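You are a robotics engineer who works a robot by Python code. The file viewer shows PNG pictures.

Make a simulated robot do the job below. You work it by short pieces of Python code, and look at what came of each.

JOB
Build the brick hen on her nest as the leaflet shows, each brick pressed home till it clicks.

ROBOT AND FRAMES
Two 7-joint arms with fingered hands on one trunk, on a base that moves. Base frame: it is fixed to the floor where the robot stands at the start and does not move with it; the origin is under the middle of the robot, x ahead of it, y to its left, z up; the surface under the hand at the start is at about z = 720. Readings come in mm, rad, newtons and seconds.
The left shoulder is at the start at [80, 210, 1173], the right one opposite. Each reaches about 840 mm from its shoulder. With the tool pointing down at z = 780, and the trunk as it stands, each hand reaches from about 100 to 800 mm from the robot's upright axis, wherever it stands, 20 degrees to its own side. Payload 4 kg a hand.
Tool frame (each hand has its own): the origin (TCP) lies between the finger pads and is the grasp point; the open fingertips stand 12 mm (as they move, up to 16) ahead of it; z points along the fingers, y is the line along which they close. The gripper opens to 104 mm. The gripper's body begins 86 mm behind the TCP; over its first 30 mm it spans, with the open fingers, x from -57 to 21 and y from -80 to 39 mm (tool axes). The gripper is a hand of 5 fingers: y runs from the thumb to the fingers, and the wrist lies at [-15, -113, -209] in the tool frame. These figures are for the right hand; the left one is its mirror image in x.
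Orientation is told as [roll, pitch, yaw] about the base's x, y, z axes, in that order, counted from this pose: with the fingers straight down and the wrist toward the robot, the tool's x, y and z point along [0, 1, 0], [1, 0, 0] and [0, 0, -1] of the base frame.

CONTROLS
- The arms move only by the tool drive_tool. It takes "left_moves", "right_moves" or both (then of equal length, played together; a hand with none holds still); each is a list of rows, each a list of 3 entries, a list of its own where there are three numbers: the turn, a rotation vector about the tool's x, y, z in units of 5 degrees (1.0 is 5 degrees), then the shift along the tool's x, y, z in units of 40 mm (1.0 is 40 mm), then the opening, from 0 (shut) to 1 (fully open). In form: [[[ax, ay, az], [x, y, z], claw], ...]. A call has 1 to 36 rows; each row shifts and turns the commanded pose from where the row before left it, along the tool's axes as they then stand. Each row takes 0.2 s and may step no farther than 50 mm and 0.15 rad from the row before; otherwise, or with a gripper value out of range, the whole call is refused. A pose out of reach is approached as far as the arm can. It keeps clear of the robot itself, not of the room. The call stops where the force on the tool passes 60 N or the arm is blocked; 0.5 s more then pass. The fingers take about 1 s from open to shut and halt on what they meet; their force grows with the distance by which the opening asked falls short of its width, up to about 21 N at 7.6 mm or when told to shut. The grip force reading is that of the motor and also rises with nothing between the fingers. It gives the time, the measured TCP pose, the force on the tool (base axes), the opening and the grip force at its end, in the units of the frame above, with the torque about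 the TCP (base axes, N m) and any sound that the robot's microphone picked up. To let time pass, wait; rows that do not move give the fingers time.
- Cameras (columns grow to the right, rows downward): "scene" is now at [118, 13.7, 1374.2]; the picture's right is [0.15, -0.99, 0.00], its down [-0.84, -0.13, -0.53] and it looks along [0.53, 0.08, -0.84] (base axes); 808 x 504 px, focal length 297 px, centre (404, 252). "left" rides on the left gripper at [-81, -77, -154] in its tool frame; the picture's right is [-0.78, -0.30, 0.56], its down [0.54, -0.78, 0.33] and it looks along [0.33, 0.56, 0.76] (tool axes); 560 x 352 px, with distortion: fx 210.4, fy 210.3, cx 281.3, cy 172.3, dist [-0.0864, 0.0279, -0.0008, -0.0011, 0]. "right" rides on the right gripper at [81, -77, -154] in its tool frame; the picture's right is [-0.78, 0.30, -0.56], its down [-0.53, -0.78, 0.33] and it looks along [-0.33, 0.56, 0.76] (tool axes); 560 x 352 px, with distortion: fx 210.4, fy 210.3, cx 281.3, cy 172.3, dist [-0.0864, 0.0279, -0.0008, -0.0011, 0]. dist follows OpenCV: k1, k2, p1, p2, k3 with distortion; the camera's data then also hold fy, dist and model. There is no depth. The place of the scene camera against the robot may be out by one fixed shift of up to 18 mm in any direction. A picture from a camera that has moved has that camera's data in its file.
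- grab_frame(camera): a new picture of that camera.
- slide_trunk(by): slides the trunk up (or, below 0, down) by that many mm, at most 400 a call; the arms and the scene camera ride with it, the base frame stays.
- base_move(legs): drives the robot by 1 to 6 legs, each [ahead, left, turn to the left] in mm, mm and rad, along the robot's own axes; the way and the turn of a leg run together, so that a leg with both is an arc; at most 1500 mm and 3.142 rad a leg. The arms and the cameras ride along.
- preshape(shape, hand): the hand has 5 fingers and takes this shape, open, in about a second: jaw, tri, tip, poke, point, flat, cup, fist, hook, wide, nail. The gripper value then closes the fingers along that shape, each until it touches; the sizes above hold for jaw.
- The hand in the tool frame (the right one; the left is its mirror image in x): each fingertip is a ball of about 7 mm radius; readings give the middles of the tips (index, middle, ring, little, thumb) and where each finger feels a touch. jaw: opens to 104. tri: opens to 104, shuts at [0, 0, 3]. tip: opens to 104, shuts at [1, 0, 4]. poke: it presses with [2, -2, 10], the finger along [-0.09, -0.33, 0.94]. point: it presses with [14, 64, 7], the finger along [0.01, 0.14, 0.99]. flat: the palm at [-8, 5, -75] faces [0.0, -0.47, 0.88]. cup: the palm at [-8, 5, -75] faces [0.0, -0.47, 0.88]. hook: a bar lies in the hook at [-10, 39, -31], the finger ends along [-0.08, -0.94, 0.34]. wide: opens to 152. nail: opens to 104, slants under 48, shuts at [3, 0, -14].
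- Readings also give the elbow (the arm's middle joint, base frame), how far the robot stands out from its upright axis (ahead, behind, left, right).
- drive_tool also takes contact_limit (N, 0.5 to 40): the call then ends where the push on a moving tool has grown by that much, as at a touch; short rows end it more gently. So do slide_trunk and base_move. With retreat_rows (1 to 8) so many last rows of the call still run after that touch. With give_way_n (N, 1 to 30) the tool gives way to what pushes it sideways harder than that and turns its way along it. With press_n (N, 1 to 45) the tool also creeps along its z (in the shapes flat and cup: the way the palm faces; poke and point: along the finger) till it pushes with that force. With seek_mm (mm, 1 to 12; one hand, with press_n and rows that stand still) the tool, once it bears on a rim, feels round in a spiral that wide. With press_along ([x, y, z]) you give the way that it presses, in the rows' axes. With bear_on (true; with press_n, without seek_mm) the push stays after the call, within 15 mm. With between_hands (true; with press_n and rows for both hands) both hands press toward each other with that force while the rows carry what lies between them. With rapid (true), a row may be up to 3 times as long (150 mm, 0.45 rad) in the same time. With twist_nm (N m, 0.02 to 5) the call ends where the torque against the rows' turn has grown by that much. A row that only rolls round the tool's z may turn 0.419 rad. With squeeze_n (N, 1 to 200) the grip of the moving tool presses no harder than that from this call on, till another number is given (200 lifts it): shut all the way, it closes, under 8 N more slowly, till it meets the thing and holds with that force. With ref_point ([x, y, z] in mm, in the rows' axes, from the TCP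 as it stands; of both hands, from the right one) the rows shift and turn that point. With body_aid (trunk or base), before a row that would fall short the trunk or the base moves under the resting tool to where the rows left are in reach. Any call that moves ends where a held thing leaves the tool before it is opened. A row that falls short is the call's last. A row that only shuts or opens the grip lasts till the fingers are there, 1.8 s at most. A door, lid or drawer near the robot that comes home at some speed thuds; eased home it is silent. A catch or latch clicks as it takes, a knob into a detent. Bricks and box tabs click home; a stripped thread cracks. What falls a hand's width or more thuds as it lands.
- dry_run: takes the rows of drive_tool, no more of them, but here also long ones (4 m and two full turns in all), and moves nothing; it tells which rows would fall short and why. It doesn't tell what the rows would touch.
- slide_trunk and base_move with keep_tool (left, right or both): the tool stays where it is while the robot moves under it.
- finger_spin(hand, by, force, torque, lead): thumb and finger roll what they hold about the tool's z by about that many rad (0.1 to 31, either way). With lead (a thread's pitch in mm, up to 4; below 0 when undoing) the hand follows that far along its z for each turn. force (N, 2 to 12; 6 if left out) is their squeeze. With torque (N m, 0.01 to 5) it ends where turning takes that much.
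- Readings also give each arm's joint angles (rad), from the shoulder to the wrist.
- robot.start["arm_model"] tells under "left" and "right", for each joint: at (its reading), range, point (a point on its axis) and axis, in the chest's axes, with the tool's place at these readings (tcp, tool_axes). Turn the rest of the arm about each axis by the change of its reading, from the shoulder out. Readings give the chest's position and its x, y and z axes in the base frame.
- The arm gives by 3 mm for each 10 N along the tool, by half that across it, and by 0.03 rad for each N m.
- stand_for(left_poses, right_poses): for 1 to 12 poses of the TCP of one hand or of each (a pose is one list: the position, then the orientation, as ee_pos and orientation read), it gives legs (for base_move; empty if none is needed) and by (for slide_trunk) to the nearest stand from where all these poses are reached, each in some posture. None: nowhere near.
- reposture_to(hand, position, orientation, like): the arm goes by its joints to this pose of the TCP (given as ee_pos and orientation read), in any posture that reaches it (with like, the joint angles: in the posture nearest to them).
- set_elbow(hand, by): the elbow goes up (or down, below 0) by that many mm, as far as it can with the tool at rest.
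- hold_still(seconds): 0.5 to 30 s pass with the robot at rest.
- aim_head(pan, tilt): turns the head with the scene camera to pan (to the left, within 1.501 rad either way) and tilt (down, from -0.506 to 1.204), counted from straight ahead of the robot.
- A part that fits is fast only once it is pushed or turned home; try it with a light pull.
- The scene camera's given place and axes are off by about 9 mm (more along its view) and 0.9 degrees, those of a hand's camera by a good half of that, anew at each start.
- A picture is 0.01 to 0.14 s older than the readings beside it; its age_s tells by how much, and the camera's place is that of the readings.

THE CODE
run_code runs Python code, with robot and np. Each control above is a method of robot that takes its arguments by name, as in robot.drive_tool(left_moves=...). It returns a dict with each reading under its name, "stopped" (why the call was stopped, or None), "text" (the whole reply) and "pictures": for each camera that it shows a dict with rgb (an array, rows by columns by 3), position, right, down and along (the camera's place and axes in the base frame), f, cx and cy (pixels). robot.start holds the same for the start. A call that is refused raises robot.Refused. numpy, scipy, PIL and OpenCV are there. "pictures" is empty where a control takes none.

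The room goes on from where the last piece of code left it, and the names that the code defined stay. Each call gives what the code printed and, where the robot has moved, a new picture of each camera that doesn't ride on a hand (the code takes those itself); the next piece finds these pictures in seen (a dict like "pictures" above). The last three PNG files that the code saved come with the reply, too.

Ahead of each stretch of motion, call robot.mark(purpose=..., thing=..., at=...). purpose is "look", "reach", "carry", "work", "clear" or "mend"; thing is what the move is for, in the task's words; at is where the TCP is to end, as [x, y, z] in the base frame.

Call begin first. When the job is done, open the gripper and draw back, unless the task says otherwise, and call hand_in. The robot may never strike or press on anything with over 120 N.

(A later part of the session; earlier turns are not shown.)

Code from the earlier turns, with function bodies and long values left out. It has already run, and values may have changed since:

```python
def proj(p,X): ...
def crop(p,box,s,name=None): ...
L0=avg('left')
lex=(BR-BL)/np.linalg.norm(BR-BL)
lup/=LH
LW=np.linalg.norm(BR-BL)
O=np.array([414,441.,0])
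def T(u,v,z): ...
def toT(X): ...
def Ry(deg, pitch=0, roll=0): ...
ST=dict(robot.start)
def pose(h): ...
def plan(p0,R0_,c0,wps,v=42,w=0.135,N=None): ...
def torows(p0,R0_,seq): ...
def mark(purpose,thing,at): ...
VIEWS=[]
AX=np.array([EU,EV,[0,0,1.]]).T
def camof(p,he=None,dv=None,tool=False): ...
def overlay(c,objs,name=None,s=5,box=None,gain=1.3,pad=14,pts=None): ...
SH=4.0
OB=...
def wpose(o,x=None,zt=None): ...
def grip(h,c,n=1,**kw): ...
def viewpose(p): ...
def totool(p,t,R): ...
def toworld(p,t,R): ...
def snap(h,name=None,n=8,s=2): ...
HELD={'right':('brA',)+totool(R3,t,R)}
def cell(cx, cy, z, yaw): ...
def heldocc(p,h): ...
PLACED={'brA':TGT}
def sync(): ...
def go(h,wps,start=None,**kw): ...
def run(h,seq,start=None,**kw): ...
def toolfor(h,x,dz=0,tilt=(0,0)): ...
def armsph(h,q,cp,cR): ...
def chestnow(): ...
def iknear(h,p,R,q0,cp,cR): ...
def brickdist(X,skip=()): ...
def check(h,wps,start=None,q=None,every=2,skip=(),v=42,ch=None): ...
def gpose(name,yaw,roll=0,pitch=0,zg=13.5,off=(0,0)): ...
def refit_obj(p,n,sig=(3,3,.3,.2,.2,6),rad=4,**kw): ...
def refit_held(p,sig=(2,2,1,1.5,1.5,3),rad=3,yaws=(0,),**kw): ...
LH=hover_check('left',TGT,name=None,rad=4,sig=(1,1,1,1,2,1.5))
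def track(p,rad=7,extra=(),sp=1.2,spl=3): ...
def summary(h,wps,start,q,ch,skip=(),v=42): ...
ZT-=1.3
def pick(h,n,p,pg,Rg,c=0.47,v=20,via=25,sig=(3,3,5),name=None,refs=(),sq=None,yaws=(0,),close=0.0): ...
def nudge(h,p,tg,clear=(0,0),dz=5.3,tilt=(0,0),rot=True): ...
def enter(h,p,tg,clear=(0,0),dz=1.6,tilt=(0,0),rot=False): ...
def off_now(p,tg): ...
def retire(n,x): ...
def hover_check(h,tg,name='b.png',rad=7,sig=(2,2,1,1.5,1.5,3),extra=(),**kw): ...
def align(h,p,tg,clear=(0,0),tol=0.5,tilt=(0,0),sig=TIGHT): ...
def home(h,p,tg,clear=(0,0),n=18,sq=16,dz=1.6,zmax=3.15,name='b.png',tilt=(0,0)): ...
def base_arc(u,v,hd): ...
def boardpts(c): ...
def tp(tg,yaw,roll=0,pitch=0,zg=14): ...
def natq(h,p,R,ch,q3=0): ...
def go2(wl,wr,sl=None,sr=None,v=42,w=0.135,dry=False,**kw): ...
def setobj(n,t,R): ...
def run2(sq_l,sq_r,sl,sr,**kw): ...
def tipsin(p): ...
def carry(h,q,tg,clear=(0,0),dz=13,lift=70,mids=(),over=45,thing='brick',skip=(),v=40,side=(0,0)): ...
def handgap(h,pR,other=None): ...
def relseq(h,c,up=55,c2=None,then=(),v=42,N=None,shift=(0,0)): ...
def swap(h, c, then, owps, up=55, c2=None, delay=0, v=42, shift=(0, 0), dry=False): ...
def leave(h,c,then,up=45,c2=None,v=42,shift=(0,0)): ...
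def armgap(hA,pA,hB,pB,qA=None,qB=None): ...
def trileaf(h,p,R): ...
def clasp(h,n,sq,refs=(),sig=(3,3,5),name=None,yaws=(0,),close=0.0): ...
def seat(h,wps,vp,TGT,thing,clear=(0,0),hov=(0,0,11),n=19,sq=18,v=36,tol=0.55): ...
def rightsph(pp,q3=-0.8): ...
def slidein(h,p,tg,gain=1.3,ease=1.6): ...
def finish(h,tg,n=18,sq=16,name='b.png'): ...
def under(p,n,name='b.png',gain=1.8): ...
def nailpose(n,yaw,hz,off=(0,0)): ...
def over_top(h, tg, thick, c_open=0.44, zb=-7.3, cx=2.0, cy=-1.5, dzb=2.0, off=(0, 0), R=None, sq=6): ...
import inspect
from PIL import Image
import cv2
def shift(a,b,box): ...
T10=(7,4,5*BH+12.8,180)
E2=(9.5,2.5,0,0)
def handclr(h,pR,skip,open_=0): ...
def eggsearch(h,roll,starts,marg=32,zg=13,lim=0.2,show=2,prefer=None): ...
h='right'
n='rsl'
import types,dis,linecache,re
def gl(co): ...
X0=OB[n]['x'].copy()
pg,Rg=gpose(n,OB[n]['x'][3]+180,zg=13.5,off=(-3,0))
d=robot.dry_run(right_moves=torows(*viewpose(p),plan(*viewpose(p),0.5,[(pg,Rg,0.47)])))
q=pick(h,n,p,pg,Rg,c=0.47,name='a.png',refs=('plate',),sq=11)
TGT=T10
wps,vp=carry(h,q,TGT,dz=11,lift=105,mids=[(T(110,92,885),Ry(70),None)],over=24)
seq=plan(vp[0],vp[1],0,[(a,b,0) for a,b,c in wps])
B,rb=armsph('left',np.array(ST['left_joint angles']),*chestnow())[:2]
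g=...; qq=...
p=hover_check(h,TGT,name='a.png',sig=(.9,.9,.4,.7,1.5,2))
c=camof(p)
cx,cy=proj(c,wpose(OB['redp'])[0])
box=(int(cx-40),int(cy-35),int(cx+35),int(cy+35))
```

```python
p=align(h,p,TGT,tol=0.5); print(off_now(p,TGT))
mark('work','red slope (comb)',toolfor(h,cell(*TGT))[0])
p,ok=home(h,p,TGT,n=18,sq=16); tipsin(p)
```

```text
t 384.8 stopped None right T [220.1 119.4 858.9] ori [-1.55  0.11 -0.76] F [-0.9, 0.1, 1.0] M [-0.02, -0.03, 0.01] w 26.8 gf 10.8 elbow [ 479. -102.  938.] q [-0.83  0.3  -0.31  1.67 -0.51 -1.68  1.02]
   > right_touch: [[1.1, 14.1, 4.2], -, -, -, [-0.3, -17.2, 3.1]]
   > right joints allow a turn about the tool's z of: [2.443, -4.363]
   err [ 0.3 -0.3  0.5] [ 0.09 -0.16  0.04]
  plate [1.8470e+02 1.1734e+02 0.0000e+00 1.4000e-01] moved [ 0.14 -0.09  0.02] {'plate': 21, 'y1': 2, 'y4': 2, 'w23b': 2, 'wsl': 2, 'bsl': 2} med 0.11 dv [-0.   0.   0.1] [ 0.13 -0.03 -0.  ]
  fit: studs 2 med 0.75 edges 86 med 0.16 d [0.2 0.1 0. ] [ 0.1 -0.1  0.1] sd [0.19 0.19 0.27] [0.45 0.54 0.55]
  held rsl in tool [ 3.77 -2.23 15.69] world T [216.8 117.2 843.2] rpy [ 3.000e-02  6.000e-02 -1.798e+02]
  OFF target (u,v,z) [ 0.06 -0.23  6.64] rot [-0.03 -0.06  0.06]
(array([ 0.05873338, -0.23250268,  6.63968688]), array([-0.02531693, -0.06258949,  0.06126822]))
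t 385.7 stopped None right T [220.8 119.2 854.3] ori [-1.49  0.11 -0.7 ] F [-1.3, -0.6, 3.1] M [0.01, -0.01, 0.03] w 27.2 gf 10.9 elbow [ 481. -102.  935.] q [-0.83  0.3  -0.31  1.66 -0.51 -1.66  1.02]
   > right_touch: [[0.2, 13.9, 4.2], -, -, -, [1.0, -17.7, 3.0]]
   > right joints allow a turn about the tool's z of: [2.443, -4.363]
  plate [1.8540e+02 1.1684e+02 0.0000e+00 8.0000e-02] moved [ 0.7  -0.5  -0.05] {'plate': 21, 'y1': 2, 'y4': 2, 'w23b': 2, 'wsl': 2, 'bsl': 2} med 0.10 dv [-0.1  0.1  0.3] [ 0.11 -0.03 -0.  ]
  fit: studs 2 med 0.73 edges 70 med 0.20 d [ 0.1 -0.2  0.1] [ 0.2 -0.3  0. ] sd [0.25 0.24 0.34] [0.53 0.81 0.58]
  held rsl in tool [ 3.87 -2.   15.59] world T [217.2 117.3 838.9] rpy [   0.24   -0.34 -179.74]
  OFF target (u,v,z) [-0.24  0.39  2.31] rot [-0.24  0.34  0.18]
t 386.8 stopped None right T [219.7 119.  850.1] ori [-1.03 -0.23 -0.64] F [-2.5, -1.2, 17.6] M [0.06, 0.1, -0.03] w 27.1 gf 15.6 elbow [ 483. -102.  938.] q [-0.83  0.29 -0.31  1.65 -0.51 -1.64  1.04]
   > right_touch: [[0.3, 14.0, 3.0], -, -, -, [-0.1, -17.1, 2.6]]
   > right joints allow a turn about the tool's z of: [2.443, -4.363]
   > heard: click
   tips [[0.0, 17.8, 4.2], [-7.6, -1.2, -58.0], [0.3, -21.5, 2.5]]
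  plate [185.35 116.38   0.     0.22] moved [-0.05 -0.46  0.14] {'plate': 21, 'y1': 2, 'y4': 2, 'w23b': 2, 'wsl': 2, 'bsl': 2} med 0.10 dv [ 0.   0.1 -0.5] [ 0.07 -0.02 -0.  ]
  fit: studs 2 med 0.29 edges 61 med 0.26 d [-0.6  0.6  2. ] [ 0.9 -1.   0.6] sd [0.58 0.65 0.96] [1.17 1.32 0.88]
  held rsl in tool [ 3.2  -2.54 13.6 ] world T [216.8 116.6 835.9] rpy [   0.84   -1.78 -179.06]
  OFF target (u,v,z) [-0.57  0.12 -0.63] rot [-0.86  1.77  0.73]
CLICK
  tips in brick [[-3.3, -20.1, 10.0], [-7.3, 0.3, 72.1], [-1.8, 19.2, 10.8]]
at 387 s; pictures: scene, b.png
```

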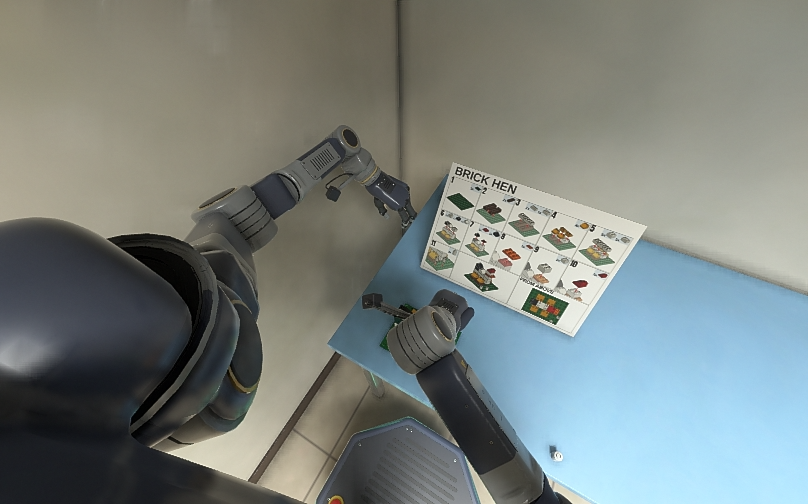

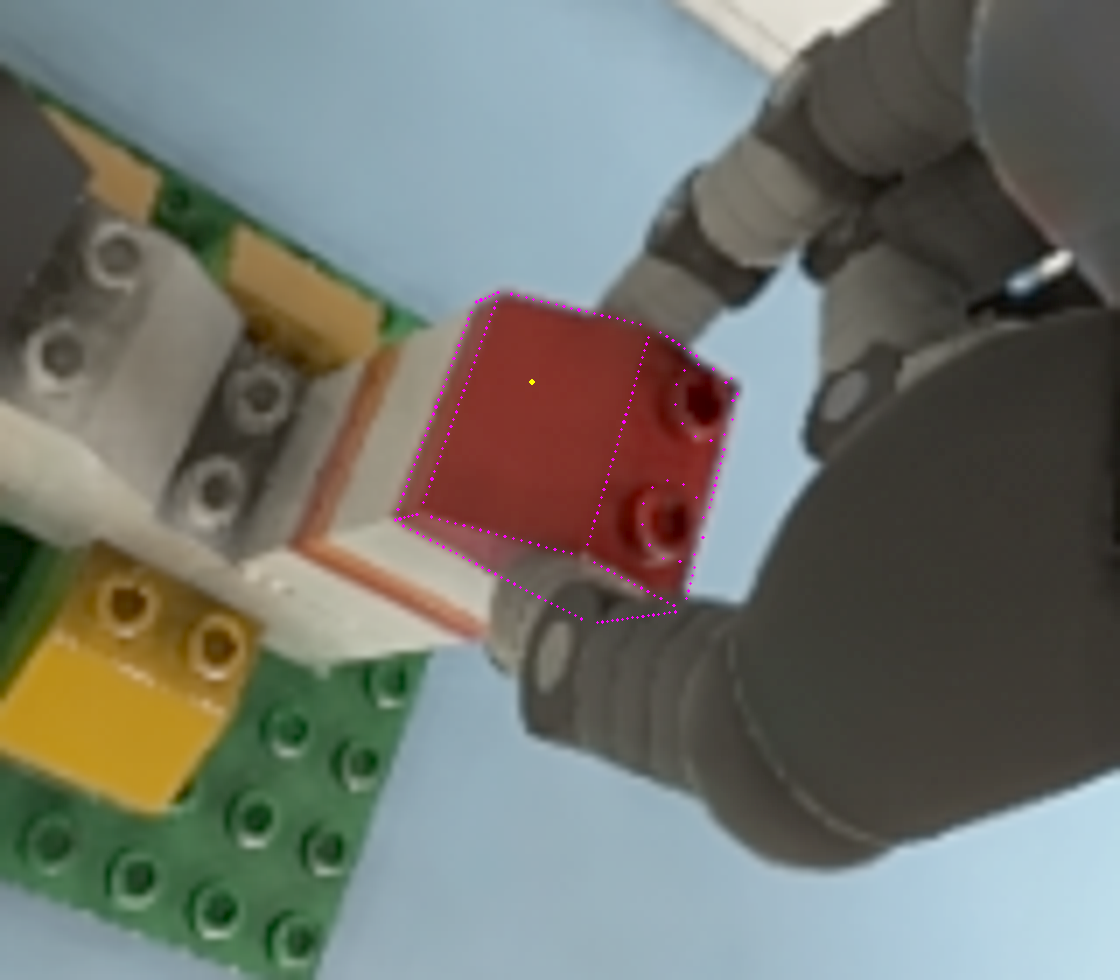

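```python
PLACED[n]=TGT; sync()
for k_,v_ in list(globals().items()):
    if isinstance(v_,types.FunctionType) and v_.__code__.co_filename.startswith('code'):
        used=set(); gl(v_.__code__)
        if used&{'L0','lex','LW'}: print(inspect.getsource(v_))
print(L0,LW,LH,lex,lup)
ch=chestnow(); qr=np.array(ST['right_joint angles']); ar=pose('right')
for yp in (-10,10,30,50):
    ge=gpose('egg1',yp,roll=20,zg=13); print('pick yaw',yp)
    q1=summary('right',[(ar[0]+[0,0,45],ar[1],0),(ge[0]+AX@[-20,20,90],ge[1],0),(ge[0],ge[1],0)],ar,qr,ch,['egg1','rsl','w22c'])
    if yp==10:
      for yq in (-30,-15,0):
        pe=tp(E2,yq,roll=20,zg=13); print('   place',yq,handclr('right',pe,('plate','egg1','egg2'),10))
        summary('right',[(ge[0]+[0,0,60],ge[1],0),(pe[0]+AX@[30,-10,45],pe[1],0),(pe[0],pe[1],0)],ge,q1,ch,['egg1','plate'])
```

```text
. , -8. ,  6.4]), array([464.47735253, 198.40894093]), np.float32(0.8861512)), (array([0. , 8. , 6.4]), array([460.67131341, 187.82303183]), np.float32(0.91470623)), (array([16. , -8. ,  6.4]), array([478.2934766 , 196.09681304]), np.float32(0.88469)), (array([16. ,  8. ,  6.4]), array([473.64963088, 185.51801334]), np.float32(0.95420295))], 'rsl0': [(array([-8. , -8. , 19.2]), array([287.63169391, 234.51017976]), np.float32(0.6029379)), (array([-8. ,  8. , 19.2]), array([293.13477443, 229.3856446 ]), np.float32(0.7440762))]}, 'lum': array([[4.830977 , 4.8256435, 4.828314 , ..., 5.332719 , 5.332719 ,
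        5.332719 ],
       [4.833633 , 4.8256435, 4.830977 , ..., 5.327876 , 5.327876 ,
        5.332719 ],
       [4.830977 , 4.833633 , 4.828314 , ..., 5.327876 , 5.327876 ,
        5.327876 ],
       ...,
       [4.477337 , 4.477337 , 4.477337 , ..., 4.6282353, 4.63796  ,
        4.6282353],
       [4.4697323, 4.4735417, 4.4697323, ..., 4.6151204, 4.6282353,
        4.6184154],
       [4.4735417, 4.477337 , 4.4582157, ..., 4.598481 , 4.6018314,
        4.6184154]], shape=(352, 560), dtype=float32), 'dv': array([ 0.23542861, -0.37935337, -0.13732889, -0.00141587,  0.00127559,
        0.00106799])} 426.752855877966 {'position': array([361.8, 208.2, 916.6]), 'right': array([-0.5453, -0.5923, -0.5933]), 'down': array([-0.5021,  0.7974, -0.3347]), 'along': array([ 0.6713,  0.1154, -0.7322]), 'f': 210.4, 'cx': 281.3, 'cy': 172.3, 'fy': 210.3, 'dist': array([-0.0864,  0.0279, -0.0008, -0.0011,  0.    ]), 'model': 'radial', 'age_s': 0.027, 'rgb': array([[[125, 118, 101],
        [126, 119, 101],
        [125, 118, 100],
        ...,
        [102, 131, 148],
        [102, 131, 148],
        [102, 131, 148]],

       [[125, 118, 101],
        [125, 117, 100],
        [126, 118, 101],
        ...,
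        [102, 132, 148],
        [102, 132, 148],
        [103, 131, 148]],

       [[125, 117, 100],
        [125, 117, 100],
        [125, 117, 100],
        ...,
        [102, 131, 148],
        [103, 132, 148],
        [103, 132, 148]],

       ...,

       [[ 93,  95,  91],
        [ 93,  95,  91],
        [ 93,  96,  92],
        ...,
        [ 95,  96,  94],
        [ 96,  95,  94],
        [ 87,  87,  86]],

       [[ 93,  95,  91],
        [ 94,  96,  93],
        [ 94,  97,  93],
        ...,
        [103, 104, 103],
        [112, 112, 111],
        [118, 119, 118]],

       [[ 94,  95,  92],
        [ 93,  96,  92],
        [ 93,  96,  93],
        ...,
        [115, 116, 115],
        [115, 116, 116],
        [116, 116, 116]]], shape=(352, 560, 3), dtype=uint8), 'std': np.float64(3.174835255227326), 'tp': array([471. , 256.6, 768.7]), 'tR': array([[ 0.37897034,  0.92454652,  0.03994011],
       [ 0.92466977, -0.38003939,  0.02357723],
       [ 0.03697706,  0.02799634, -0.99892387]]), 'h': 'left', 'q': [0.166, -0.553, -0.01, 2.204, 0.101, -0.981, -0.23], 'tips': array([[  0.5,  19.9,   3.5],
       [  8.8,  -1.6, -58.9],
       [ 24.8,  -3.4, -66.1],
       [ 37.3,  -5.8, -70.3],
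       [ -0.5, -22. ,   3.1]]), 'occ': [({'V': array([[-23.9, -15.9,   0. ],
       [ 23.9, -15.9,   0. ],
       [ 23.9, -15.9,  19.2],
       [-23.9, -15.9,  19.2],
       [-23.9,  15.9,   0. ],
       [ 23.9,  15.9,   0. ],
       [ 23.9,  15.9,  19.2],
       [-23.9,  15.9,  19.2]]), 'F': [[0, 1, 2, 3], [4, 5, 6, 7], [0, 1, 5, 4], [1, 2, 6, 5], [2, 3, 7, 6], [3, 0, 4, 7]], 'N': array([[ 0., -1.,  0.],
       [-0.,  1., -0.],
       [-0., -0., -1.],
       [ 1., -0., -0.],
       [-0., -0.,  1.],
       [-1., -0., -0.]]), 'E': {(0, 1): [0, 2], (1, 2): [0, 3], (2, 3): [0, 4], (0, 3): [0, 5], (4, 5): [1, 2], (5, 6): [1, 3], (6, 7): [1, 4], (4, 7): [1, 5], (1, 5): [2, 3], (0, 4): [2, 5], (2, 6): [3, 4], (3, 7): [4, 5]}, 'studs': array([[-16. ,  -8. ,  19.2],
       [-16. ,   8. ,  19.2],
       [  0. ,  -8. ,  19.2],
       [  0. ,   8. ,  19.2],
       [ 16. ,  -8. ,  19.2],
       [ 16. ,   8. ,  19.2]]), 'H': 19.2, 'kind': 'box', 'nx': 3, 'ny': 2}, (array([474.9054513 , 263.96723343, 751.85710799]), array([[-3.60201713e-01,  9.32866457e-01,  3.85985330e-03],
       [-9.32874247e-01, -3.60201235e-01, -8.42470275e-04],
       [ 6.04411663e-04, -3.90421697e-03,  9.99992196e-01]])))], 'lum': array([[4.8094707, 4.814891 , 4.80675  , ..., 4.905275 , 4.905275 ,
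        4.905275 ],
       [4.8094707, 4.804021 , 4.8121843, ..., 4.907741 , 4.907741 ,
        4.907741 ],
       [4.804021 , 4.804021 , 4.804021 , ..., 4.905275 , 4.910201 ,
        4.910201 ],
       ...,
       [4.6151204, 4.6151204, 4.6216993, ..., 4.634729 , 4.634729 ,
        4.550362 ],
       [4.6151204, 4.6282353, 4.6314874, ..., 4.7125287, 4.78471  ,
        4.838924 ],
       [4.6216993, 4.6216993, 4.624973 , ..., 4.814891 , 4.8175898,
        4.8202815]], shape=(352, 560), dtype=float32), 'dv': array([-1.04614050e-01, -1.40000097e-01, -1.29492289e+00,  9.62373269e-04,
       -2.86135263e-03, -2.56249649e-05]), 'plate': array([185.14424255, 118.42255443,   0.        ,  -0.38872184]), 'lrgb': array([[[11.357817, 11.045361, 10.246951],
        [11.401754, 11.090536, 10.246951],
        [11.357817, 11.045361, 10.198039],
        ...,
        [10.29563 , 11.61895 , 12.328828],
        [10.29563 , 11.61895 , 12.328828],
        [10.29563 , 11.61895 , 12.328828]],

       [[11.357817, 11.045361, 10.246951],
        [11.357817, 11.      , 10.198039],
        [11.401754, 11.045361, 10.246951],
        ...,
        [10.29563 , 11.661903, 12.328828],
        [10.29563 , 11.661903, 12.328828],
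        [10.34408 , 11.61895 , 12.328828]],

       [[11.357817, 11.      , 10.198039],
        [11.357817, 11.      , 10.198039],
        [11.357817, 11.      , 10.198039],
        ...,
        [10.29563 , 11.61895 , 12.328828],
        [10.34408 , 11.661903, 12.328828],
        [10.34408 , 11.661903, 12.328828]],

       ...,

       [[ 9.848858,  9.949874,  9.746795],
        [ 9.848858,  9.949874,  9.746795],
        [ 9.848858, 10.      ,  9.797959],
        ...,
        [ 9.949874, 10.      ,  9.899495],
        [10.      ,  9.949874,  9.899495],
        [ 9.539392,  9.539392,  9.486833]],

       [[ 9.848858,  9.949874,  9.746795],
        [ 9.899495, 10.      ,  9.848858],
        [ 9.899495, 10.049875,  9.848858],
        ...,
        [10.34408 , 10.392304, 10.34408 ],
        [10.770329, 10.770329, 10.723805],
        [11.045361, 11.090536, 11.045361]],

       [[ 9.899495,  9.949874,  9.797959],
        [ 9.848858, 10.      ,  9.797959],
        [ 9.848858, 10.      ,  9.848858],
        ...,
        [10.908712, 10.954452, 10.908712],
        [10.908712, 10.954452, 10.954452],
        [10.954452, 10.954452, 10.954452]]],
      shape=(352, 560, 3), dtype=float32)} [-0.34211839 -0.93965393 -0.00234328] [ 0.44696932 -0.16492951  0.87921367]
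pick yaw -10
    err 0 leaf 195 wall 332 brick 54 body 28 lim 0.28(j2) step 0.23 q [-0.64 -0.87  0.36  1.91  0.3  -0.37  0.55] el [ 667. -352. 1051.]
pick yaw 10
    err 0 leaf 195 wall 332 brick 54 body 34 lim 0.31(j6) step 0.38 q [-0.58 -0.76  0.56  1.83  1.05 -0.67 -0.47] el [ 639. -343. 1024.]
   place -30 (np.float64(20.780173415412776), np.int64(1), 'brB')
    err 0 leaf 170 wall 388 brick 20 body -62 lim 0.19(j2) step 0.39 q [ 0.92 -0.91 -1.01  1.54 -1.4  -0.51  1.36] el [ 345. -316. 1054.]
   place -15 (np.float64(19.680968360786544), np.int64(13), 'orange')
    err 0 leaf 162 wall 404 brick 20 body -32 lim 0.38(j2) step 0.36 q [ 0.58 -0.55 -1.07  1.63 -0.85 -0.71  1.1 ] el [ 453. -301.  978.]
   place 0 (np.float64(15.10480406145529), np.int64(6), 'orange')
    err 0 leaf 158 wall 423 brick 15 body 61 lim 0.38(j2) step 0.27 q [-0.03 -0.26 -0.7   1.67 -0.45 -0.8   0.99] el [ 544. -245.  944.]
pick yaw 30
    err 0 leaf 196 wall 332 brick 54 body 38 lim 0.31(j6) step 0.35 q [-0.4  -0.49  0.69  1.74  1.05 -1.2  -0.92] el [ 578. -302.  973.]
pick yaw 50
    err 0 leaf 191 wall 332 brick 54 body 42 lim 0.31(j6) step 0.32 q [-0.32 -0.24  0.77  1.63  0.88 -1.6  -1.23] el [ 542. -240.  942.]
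at 387 s; pictures: none, as the robot has not moved
```

```python
def rect(p,u0,u1,s0,s1,k=4):
    U,S=np.meshgrid(np.arange(u0,u1,1/k),np.arange(s1,s0,-1/k)); d=np.array([150,265.])/np.hypot(150,265)
    X=O+np.stack([U,302+S*d[0],720+S*d[1]],-1).reshape(-1,3)@AX.T
    c=camof(p); uv=proj(c,X).reshape(U.shape+(2,)).astype(np.float32); front=((X-c['position'])@c['along']>0).all()
    return cv2.remap(np.clip(p['rgb'],0,255).astype(np.uint8),uv[...,0],uv[...,1],cv2.INTER_CUBIC),uv,front
sc=[]
for i,v in enumerate(VIEWS):
    try:
        im,uv,fr=rect(v,375,485,8,85,0.2)
    except Exception as e: continue
    if not fr or uv.min()<2 or uv[...,0].max()>557 or uv[...,1].max()>349: continue
    ar_=abs(np.cross(np.r_[uv[0,-1]-uv[0,0],0],np.r_[uv[-1,0]-uv[0,0],0])[2]); g=im.astype(float); green=((g[...,1]>g[...,0]*1.2)&(g[...,1]>g[...,2]*1.1)).mean()
    sc.append((ar_*(green>0.14),i,green))
sc.sort(reverse=True); print(sc[:5])
ims=[rect(VIEWS[i],360,500,0,100,4)[0] for _,i,_ in sc[:2]]
Image.fromarray(np.hstack(ims)).save('a.png')
```

```text
[(np.float32(5174.8755), 27, np.float64(0.3125)), (np.float32(5114.0024), 28, np.float64(0.3465909090909091)), (np.float32(4967.868), 26, np.float64(0.3096590909090909)), (np.float32(4789.806), 13, np.float64(0.14204545454545456)), (np.float32(4420.812), 25, np.float64(0.36363636363636365))]
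at 387 s; pictures: a.png
```

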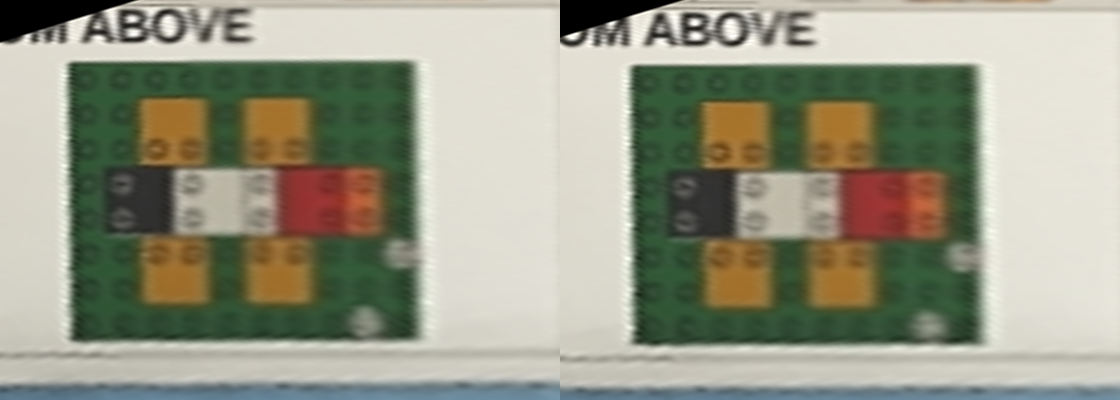

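```python
n='egg1'; ge=gpose(n,25,roll=20,zg=13)
then=[(T(400,110,870),Ry(15,0,14),0.38),(ge[0]+AX@[-8,8,75],ge[1],0.33),(ge[0]+[0,0,42],ge[1],0.33)]
s_,sq=relseq(h,0.44,38,None,then)
mark('clear','red slope (comb)',pose(h)[0]+[0,0,38])
d=robot.dry_run(right_moves=torows(*s_,sq)); print(d['text'][:100],len(sq))
```

```text
err 0 leaf 198 wall 335 brick 45 body 43 lim 0.29(j6) step 0.32 q [-0.32 -0.54  0.67  1.91  1.02 -1.23 -0.78] el [ 569. -316.  980.]
every row is in reach
right fingertips at the last pose, as now bent (base frame): [[284.0, -64.0, 7 14
at 387 s; pictures: scene
```

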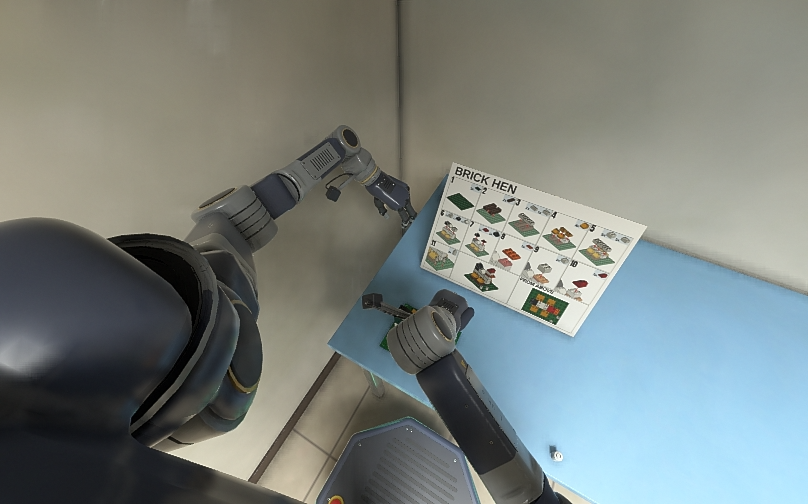

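```python
mark('reach','egg (white round 1x1)',ge[0])
r=run(h,sq,start=s_)
p=snap(h); c=camof(p)
overlay(c,[(OB[n]['m'],wpose(OB[n]))],'a.png',s=10,pad=35,gain=1.2); crop(p,(0,0,560,352),2,'b.png')
print(OB[n]['m'].keys(), OB[n]['m']['V'].shape)
```

```text
t 390.2 stopped None right T [526.9  39.8 779.3] ori [20.23  0.   24.74] F [-0.2, -0.6, -0.3] M [-0.01, 0.01, 0.0] w 35.8 gf 0.0 elbow [ 562. -315.  977.] q [-0.27 -0.53  0.65  1.91  1.02 -1.25 -0.79]
   > right joints allow a turn about the tool's z of: [2.094, -2.094]
dict_keys(['V', 'F', 'N', 'E', 'studs', 'H', 'kind', 'nx', 'ny']) (32, 3)
at 390 s; pictures: scene, a.png, b.png
```

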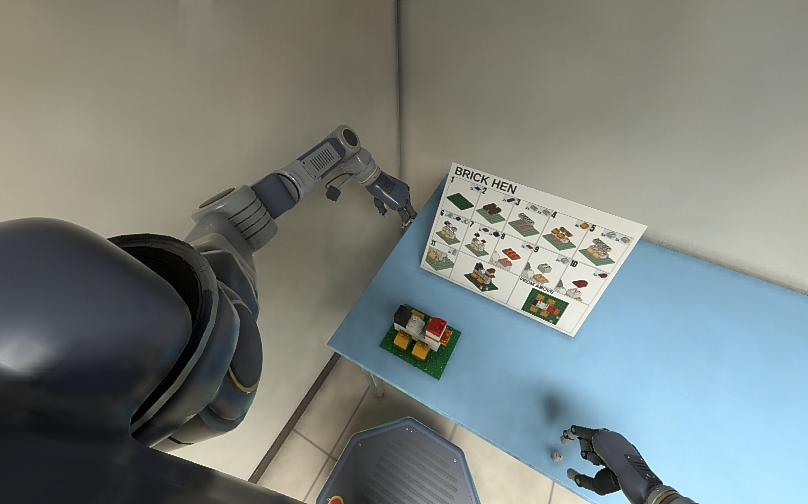

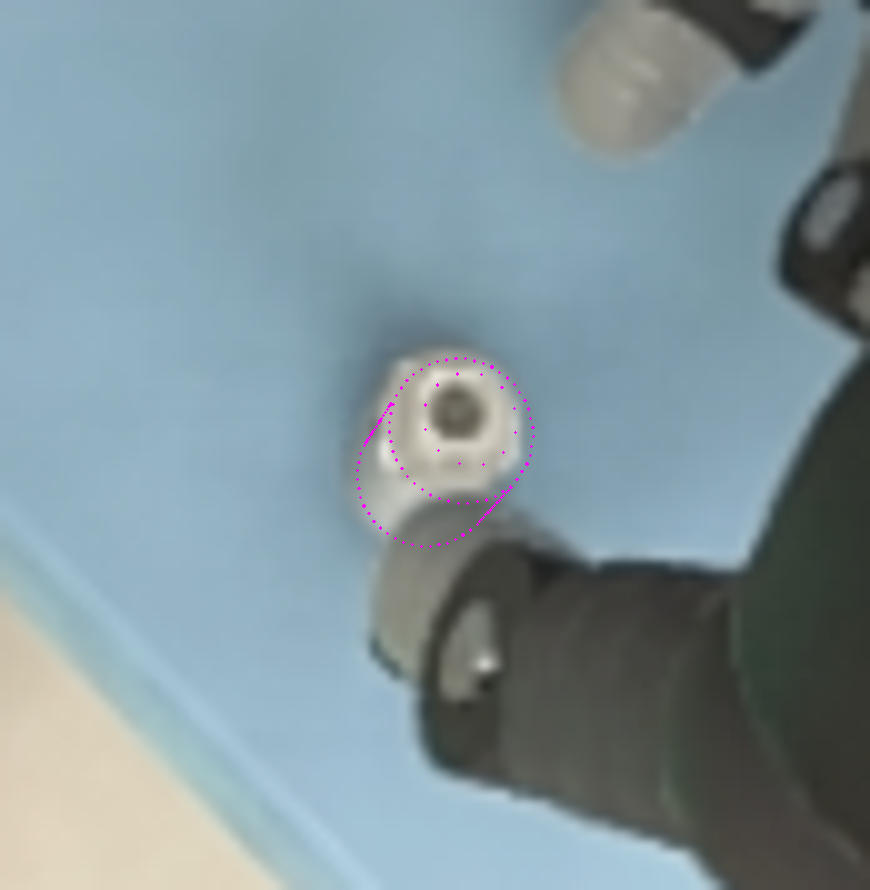

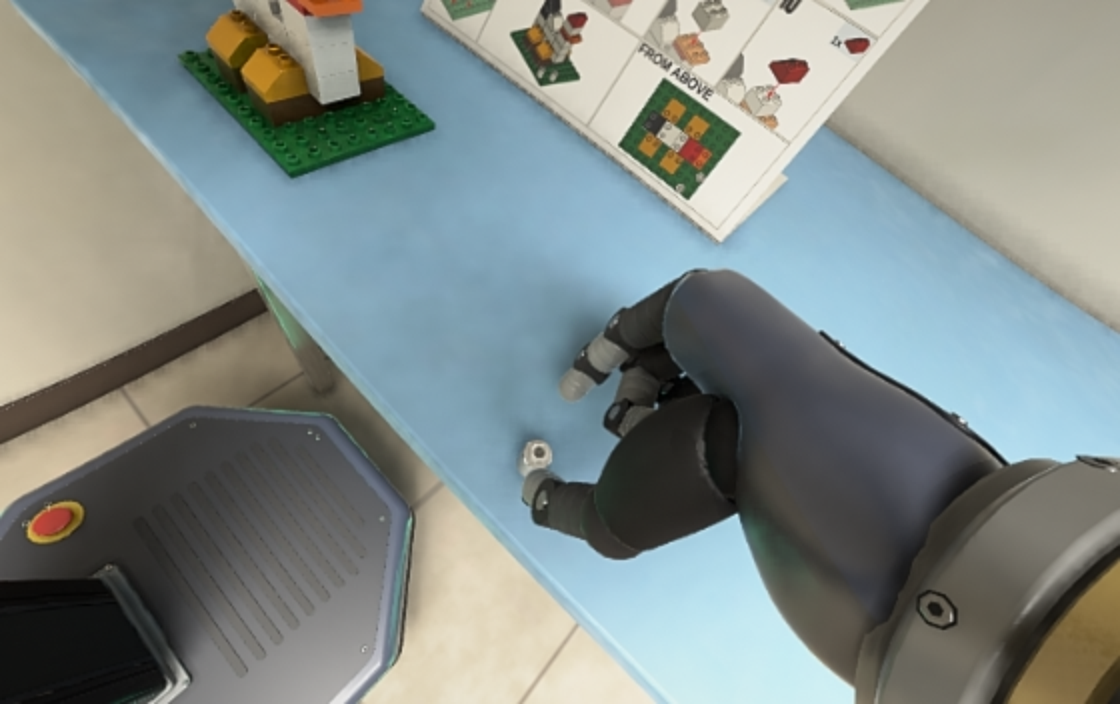

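```python
track(p,5,spl=0.5)
refit_obj(p,n,sig=(3,3,.3,.2,.2,.1),rad=3); X0=OB[n]['x'].copy()
Rg=Ry(25,0,20); pg=T(X0[0],X0[1],ZT+12.5)-Rg@[0.9,-1.5,3.4]
go(h,[(pg+[0,0,22],Rg,0.32),(pg,Rg,0.28)],start=viewpose(p),v=20)
p=snap(h); track(p,4,spl=0.5); refit_obj(p,n,sig=(2,2,.3,.2,.2,.1),rad=3)
vp=viewpose(p); print('egg in tool',(T(*OB[n]['x'][:2],ZT+12.5)-vp[0])@vp[1],ST['right_fingertips'])
overlay(camof(p),[(OB[n]['m'],wpose(OB[n]))],'a.png',s=10,pad=35,gain=1.2)
```

```text
plate [1.8530e+02 1.1646e+02 0.0000e+00 3.0000e-02] moved [-0.05  0.08 -0.19] {'plate': 25, 'y1': 2, 'y4': 2} med 0.13 dv [ 0.3 -0.5 -0.4] [0.01 0.03 0.05]
  fit: studs 1 med 0.02 edges 33 med 0.27 d [-1.1 -1.1  0. ] [0. 0. 0.] sd [0.21 0.24 0.3 ] [0.2 0.2 0.1]
   egg1 [525.2  37.9   0.    0. ] was [526.4  39.    0.    0. ]
t 391.5 stopped None right T [526.4  41.2 737.7] ori [19.6   0.06 25.14] F [0.1, -0.4, 0.0] M [0.05, 0.02, -0.02] w 26.6 gf 0.0 elbow [ 561. -312.  973.] q [-0.27 -0.51  0.61  1.78  1.02 -1.16 -0.89]
   > right joints allow a turn about the tool's z of: [2.269, -0.873]
   err [-0.  1.  1.] [ 0.1  -0.4  -0.11]
  plate [1.8533e+02 1.1665e+02 0.0000e+00 7.0000e-02] moved [0.03 0.19 0.04] {'plate': 25} med 0.07 dv [-0.2 -1.1  0.3] [-0.13  0.11  0.14]
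  fit: studs 1 med 0.09 edges 58 med 0.29 d [-0.   0.4  0. ] [ 0. -0. -0.] sd [0.14 0.22 0.3 ] [0.2 0.2 0.1]
   egg1 [525.2  38.3   0.   -0. ] was [525.2  37.9   0.    0. ]
egg in tool [ 0.2156206  -1.13528734  4.45783049] [[0.1, 21.9, 4.7], [-8.5, -4.3, -48.1], [-25.0, -6.9, -55.7], [-36.9, -7.7, -62.0], [0.0, -22.7, 3.5]]
at 391 s; pictures: scene, a.png
```

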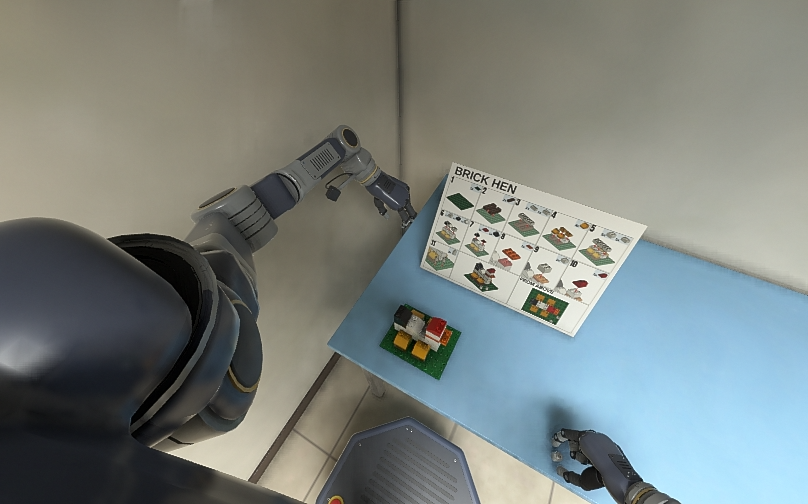

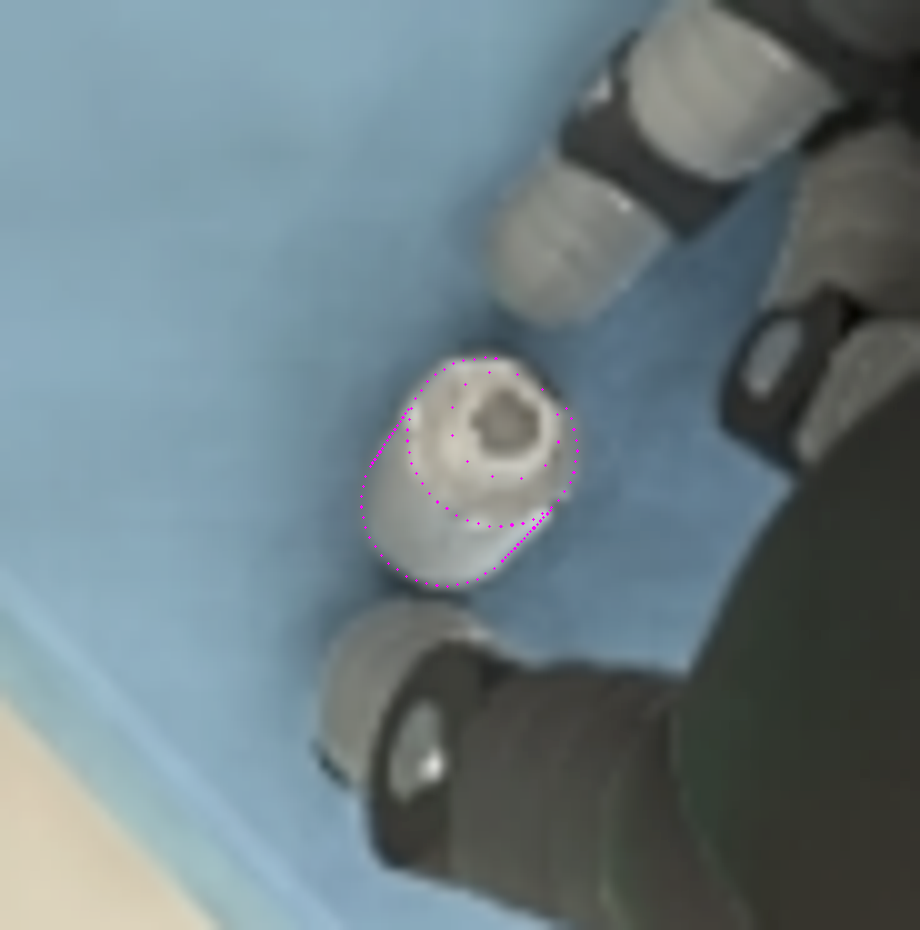

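```python
grip(h,0.0,squeeze_n=7)
OB[n]['held']=True; q=snap(h); track(q,4,spl=0.5)
HELD[h]=(n,)+totool(q,*wpose(OB[n])); heldocc(q,h)
t,R=refit_held(q,sig=(2,2,.4,2,2,.1),rad=3)
overlay(camof(q),[(OB[n]['m'],(t,R))],'a.png',s=10,pad=35,gain=1.2); tipsin(q)
```

```text
t 392.8 stopped None right T [526.6  41.  737.7] ori [19.6   0.17 25.14] F [-1.0, 0.2, -0.3] M [0.02, 0.01, -0.02] w 10.1 gf 6.6 elbow [ 563. -311.  977.] q [-0.27 -0.51  0.61  1.78  1.02 -1.16 -0.89]
   > right_touch: [[2.2, 5.6, 4.9], -, -, -, [1.6, -10.5, 2.3]]
   > right joints allow a turn about the tool's z of: [2.269, -0.873]
   tips [[0.7, 11.4, 4.4], [-9.4, -4.9, -51.8], [-24.9, -7.7, -59.8], [-35.9, -7.5, -65.5], [0.8, -14.9, 3.0]]
  plate [1.8543e+02 1.1678e+02 0.0000e+00 6.0000e-02] moved [ 0.1   0.12 -0.02] {'plate': 23} med 0.12 dv [-0.6 -0.7 -0. ] [-0.05  0.12  0.1 ]
  fit: studs 1 med 0.08 edges 33 med 0.34 d [-0.3 -1.1  0. ] [ 0.1  0.4 -0. ] sd [0.42 0.7  0.4 ] [1.71 1.2  0.1 ]
  held egg1 in tool [-3.31 -2.31 16.14] world T [524.9  37.2 721.4] rpy [ 0.13  0.35 -0.  ]
  tips in brick [[-5.8, 12.5, 12.3], [26.6, 10.2, 62.1], [5.8, -11.1, 13.9]]
at 393 s; pictures: scene, a.png
```

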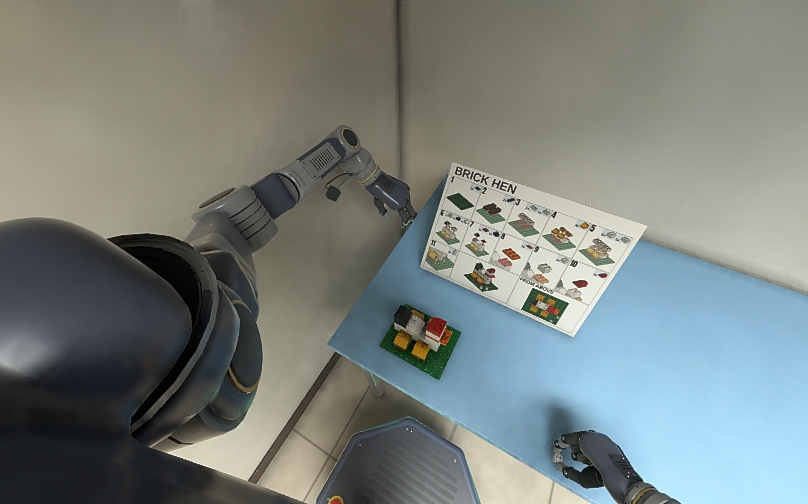

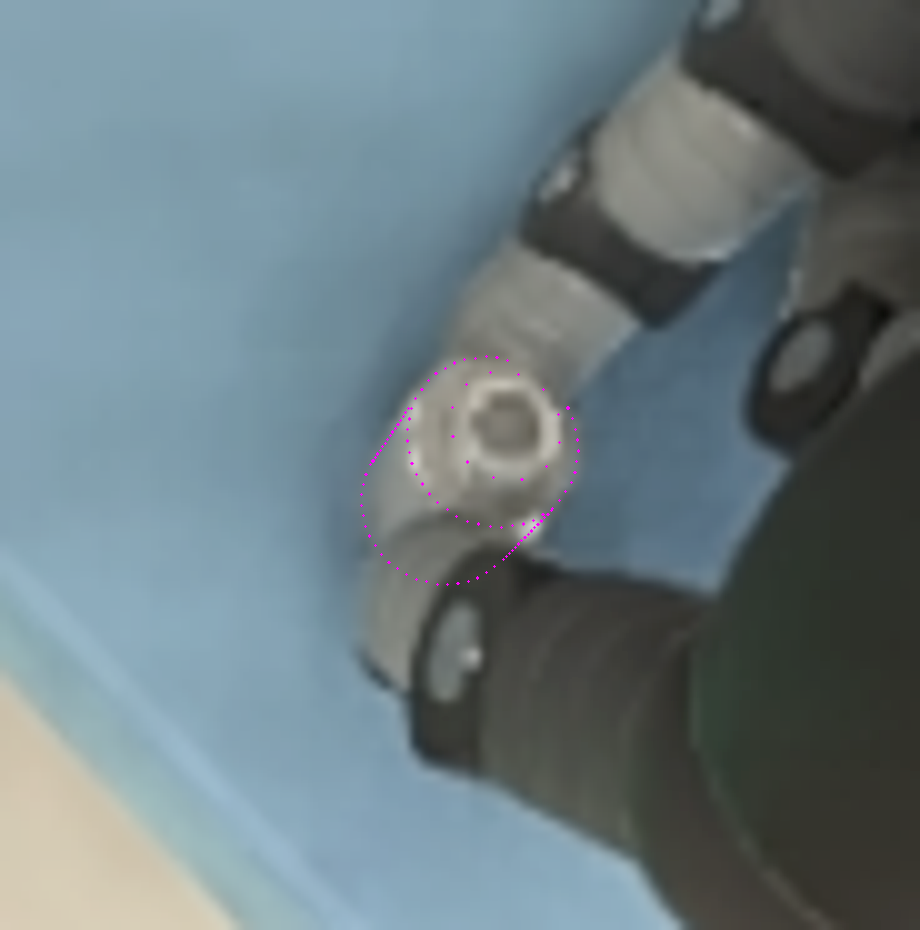

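```python
retire(n,X0); TGT=(9.5,2.5,0,-25); vp=viewpose(q)
p1,R1_=toolfor(h,cell(*TGT),11)
wps=[(vp[0]+[0,0,40],vp[1],None),(T(400,92,800),Ry(14,0,20),None),(p1+AX@[30,-3,22],R1_,None),(p1,R1_,None)]
qq=check(h,wps,every=1,skip=[n,'plate']); summary(h,wps,vp,np.array(ST[h+'_joint angles']),chestnow(),[n,'plate'])
nn,t_,R_=HELD[h]; V=OB[n]['m']['V']; print(min(brickdist((V@R_.T+t_)@B.T+a,(n,))[0].min() for a,B,_ in plan(vp[0],vp[1],0,[(a,b,0) for a,b,c in wps],v=5)))
print([round(handclr(h,toolfor(h,cell(*TGT),z),('plate',n),0)[0]) for z in (0,11,20,30)])
```

```text
0 [522.  43. 757.] err 0 hand 211(3) arm 375 wall 617 tab 38 brick 249(3 orange) q [-0.28 -0.51  0.6   1.85  0.99 -1.19 -0.82] el [ 562. -311.  975.]
1 [495.  53. 780.] err 0 hand 209(3) arm 371 wall 607 tab 61 brick 223(3 orange) q [-0.27 -0.51  0.51  1.95  0.91 -1.17 -0.66] el [ 562. -312.  976.]
2 [459.  68. 790.] err 0 hand 200(3) arm 361 wall 596 tab 71 brick 191(3 orange) q [-0.25 -0.51  0.35  2.01  0.75 -1.07 -0.44] el [ 562. -311.  975.]
3 [420.  81. 794.] err 0 hand 190(3) arm 353 wall 586 tab 75 brick 156(3 orange) q [-0.24 -0.48  0.17  2.02  0.55 -0.98 -0.22] el [ 562. -304.  971.]
4 [380.  90. 794.] err 0 hand 182(3) arm 351 wall 560 tab 75 brick 119(2 orange) q [-0.21 -0.44 -0.04  2.01  0.3  -0.91  0.05] el [ 559. -296.  966.]
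5 [340.  92. 788.] err 0 hand 177(3) arm 354 wall 513 tab 69 brick 82(2 orange) q [-0.16 -0.4  -0.27  1.96  0.   -0.86  0.37] el [ 555. -286.  960.]
6 [301.  93. 776.] err 0 hand 172(3) arm 356 wall 465 tab 57 brick 51(2 orange) q [-0.1  -0.35 -0.51  1.87 -0.31 -0.86  0.76] el [ 550. -270.  952.]
7 [272.  94. 763.] err 0 hand 164(3) arm 349 wall 435 tab 44 brick 25(3 orange) q [-0.1  -0.27 -0.62  1.77 -0.4  -0.87  0.91] el [ 550. -247.  944.]
8 [260.  95. 755.] err 0 hand 160(3) arm 344 wall 423 tab 36 brick 17(6 orange) q [-0.1  -0.23 -0.66  1.72 -0.43 -0.87  0.98] el [ 549. -236.  940.]
    err 0 leaf 160 wall 423 brick 17 body 66 lim 0.54(j4) step 0.38 q [-0.1  -0.23 -0.66  1.72 -0.43 -0.87  0.98] el [ 549. -236.  940.]
7.24999999999995
[16, 16, 14, 11]
at 393 s; pictures: none, as the robot has not moved
```

```python
mark('carry','egg (white round 1x1)',toolfor(h,cell(*TGT))[0])
go(h,wps,start=vp,v=32)
p=hover_check(h,TGT,name=None,sig=(.7,.7,.3,2,2,.1),rad=7); tipsin(p); print(off_now(p,TGT))
c=camof(p); t,R=toworld(p,*HELD[h][1:]); pt,pR=wpose(OB['plate'])
overlay(c,[(OB[n]['m'],(t,R))],'a.png',s=10,pad=38,gain=1.3,pts=proj(c,(OB['plate']['m']['studs']+[0,0,SH])@pR.T+pt))
```

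```text
t 395.4 stopped None right T [261.1  96.9 755.2] ori [19.65  0.46  0.33] F [0.0, -1.5, -0.2] M [-0.01, 0.0, -0.02] w 10.5 gf 7.1 elbow [ 546. -243.  942.] q [-0.07 -0.25 -0.68  1.72 -0.43 -0.85  0.96]
   > right_touch: [[1.8, 5.7, 4.3], -, -, -, [0.5, -10.2, 3.3]]
   > right joints allow a turn about the tool's z of: [2.094, -3.84]
   err [1.4 1.6 0.1] [ 0.03  0.19 -0.02]
  plate [1.8572e+02 1.1803e+02 0.0000e+00 1.0000e-01] moved [0.29 1.25 0.05] {'plate': 18, 'y1': 2, 'y4': 2, 'wsl': 2, 'bsl': 2, 'orange': 2, 'rsl': 2} med 0.15 dv [-0.  -0.2 -0.8] [-0.02  0.03  0.01]
  fit: studs 1 med 0.03 edges 37 med 0.30 d [-0.8 -0.2  0. ] [-0.7  0.7  0. ] sd [0.3  0.44 0.3 ] [1.16 0.9  0.1 ]
  held egg1 in tool [-2.54 -2.14 16.4 ] world T [257.9  94.4 738.1] rpy [ -0.82   0.91 -24.91]
  OFF target (u,v,z) [ 0.17  0.23 10.38] rot [-0.36  1.17 -0.01]
  tips in brick [[-3.8, 11.3, 12.9], [26.5, 12.6, 69.6], [6.3, -11.0, 13.7]]
(array([ 0.17397579,  0.22539573, 10.37924556]), array([-0.36379013,  1.16826514, -0.01164653]))
at 395 s; pictures: scene, a.png
```

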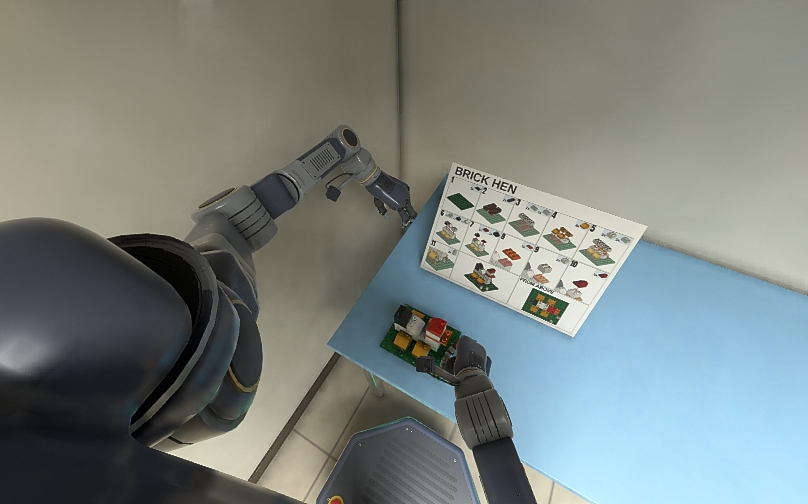

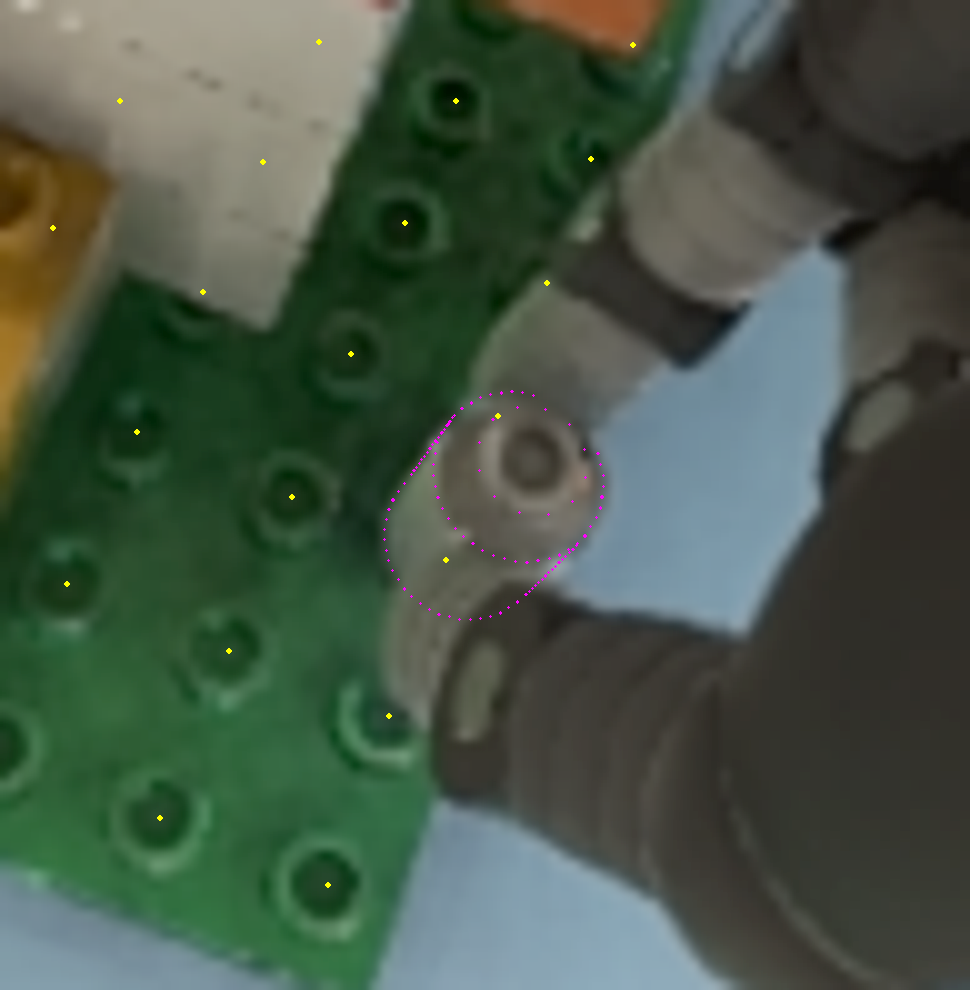

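```python
SE=(.4,.4,.2,.8,.8,.1)
nudge(h,p,TGT,dz=5.6,rot=False)
for k in range(3):
    p=hover_check(h,TGT,name=None,rad=4,sig=SE); d,a=off_now(p,TGT)
    if abs(d[:2]).max()<0.55: break
    nudge(h,p,TGT,dz=5.5,rot=False)
mark('work','egg (white round 1x1)',toolfor(h,cell(*TGT))[0])
enter(h,p,TGT,dz=1.6)
p=hover_check(h,TGT,name='a.png',rad=4,sig=(.5,.5,.3,1.5,1.5,.1)); tipsin(p); print(off_now(p,TGT))
```

```text
nudge [-0.17 -0.23 -4.78] F [0.5, -0.7, 0.3]
  plate [1.8596e+02 1.1670e+02 0.0000e+00 6.0000e-02] moved [ 0.24 -1.32 -0.05] {'plate': 18, 'y1': 2, 'y4': 2, 'w23b': 1, 'wsl': 2, 'bsl': 2, 'orange': 2, 'rsl': 2} med 0.13 dv [-0.   0.2  0.2] [-0.05 -0.08 -0.01]
  fit: studs 1 med 0.03 edges 38 med 0.32 d [-0.1 -0.   0. ] [-0.1  0.2  0. ] sd [0.2  0.26 0.2 ] [0.64 0.58 0.1 ]
  held egg1 in tool [-2.46 -2.13 16.41] world T [257.8  93.  733.6] rpy [ -0.97   1.12 -24.93]
  OFF target (u,v,z) [-0.17  0.18  5.82] rot [-0.41  1.42  0.02]
t 396.6 stopped None right T [260.2  93.6 746.8] ori [19.77  0.34  0.33] F [-0.7, -0.4, 2.2] M [-0.02, 0.01, 0.01] w 10.6 gf 6.9 elbow [ 546. -243.  942.] q [-0.07 -0.25 -0.67  1.7  -0.44 -0.83  0.97]
   > right_touch: [[1.8, 5.8, 4.1], -, -, -, [1.2, -10.1, 3.0]]
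   > right joints allow a turn about the tool's z of: [2.094, -3.84]
  plate [1.8522e+02 1.1593e+02 0.0000e+00 1.1000e-01] moved [-0.74 -0.77  0.05] {'plate': 17, 'y1': 2, 'y4': 2, 'wsl': 2, 'bsl': 2, 'orange': 2, 'rsl': 2} med 0.12 dv [0.1 0.1 0.3] [-0.08 -0.01 -0.  ]
  fit: studs 1 med 0.05 edges 37 med 0.34 d [-0.  -0.1  0. ] [0.2 0.6 0. ] sd [0.26 0.35 0.29] [0.94 0.79 0.1 ]
  held egg1 in tool [-2.4  -2.16 16.43] world T [257.   91.5 730.8] rpy [ -0.76   1.8  -24.93]
  OFF target (u,v,z) [-0.25 -0.6   3.06] rot [ 0.07  1.95 -0.03]
  tips in brick [[-3.9, 11.4, 12.8], [25.7, 12.7, 69.9], [6.2, -10.9, 13.8]]
(array([-0.24965849, -0.59643893,  3.06441834]), array([ 0.07389029,  1.95370558, -0.02874117]))
at 397 s; pictures: scene, a.png
```

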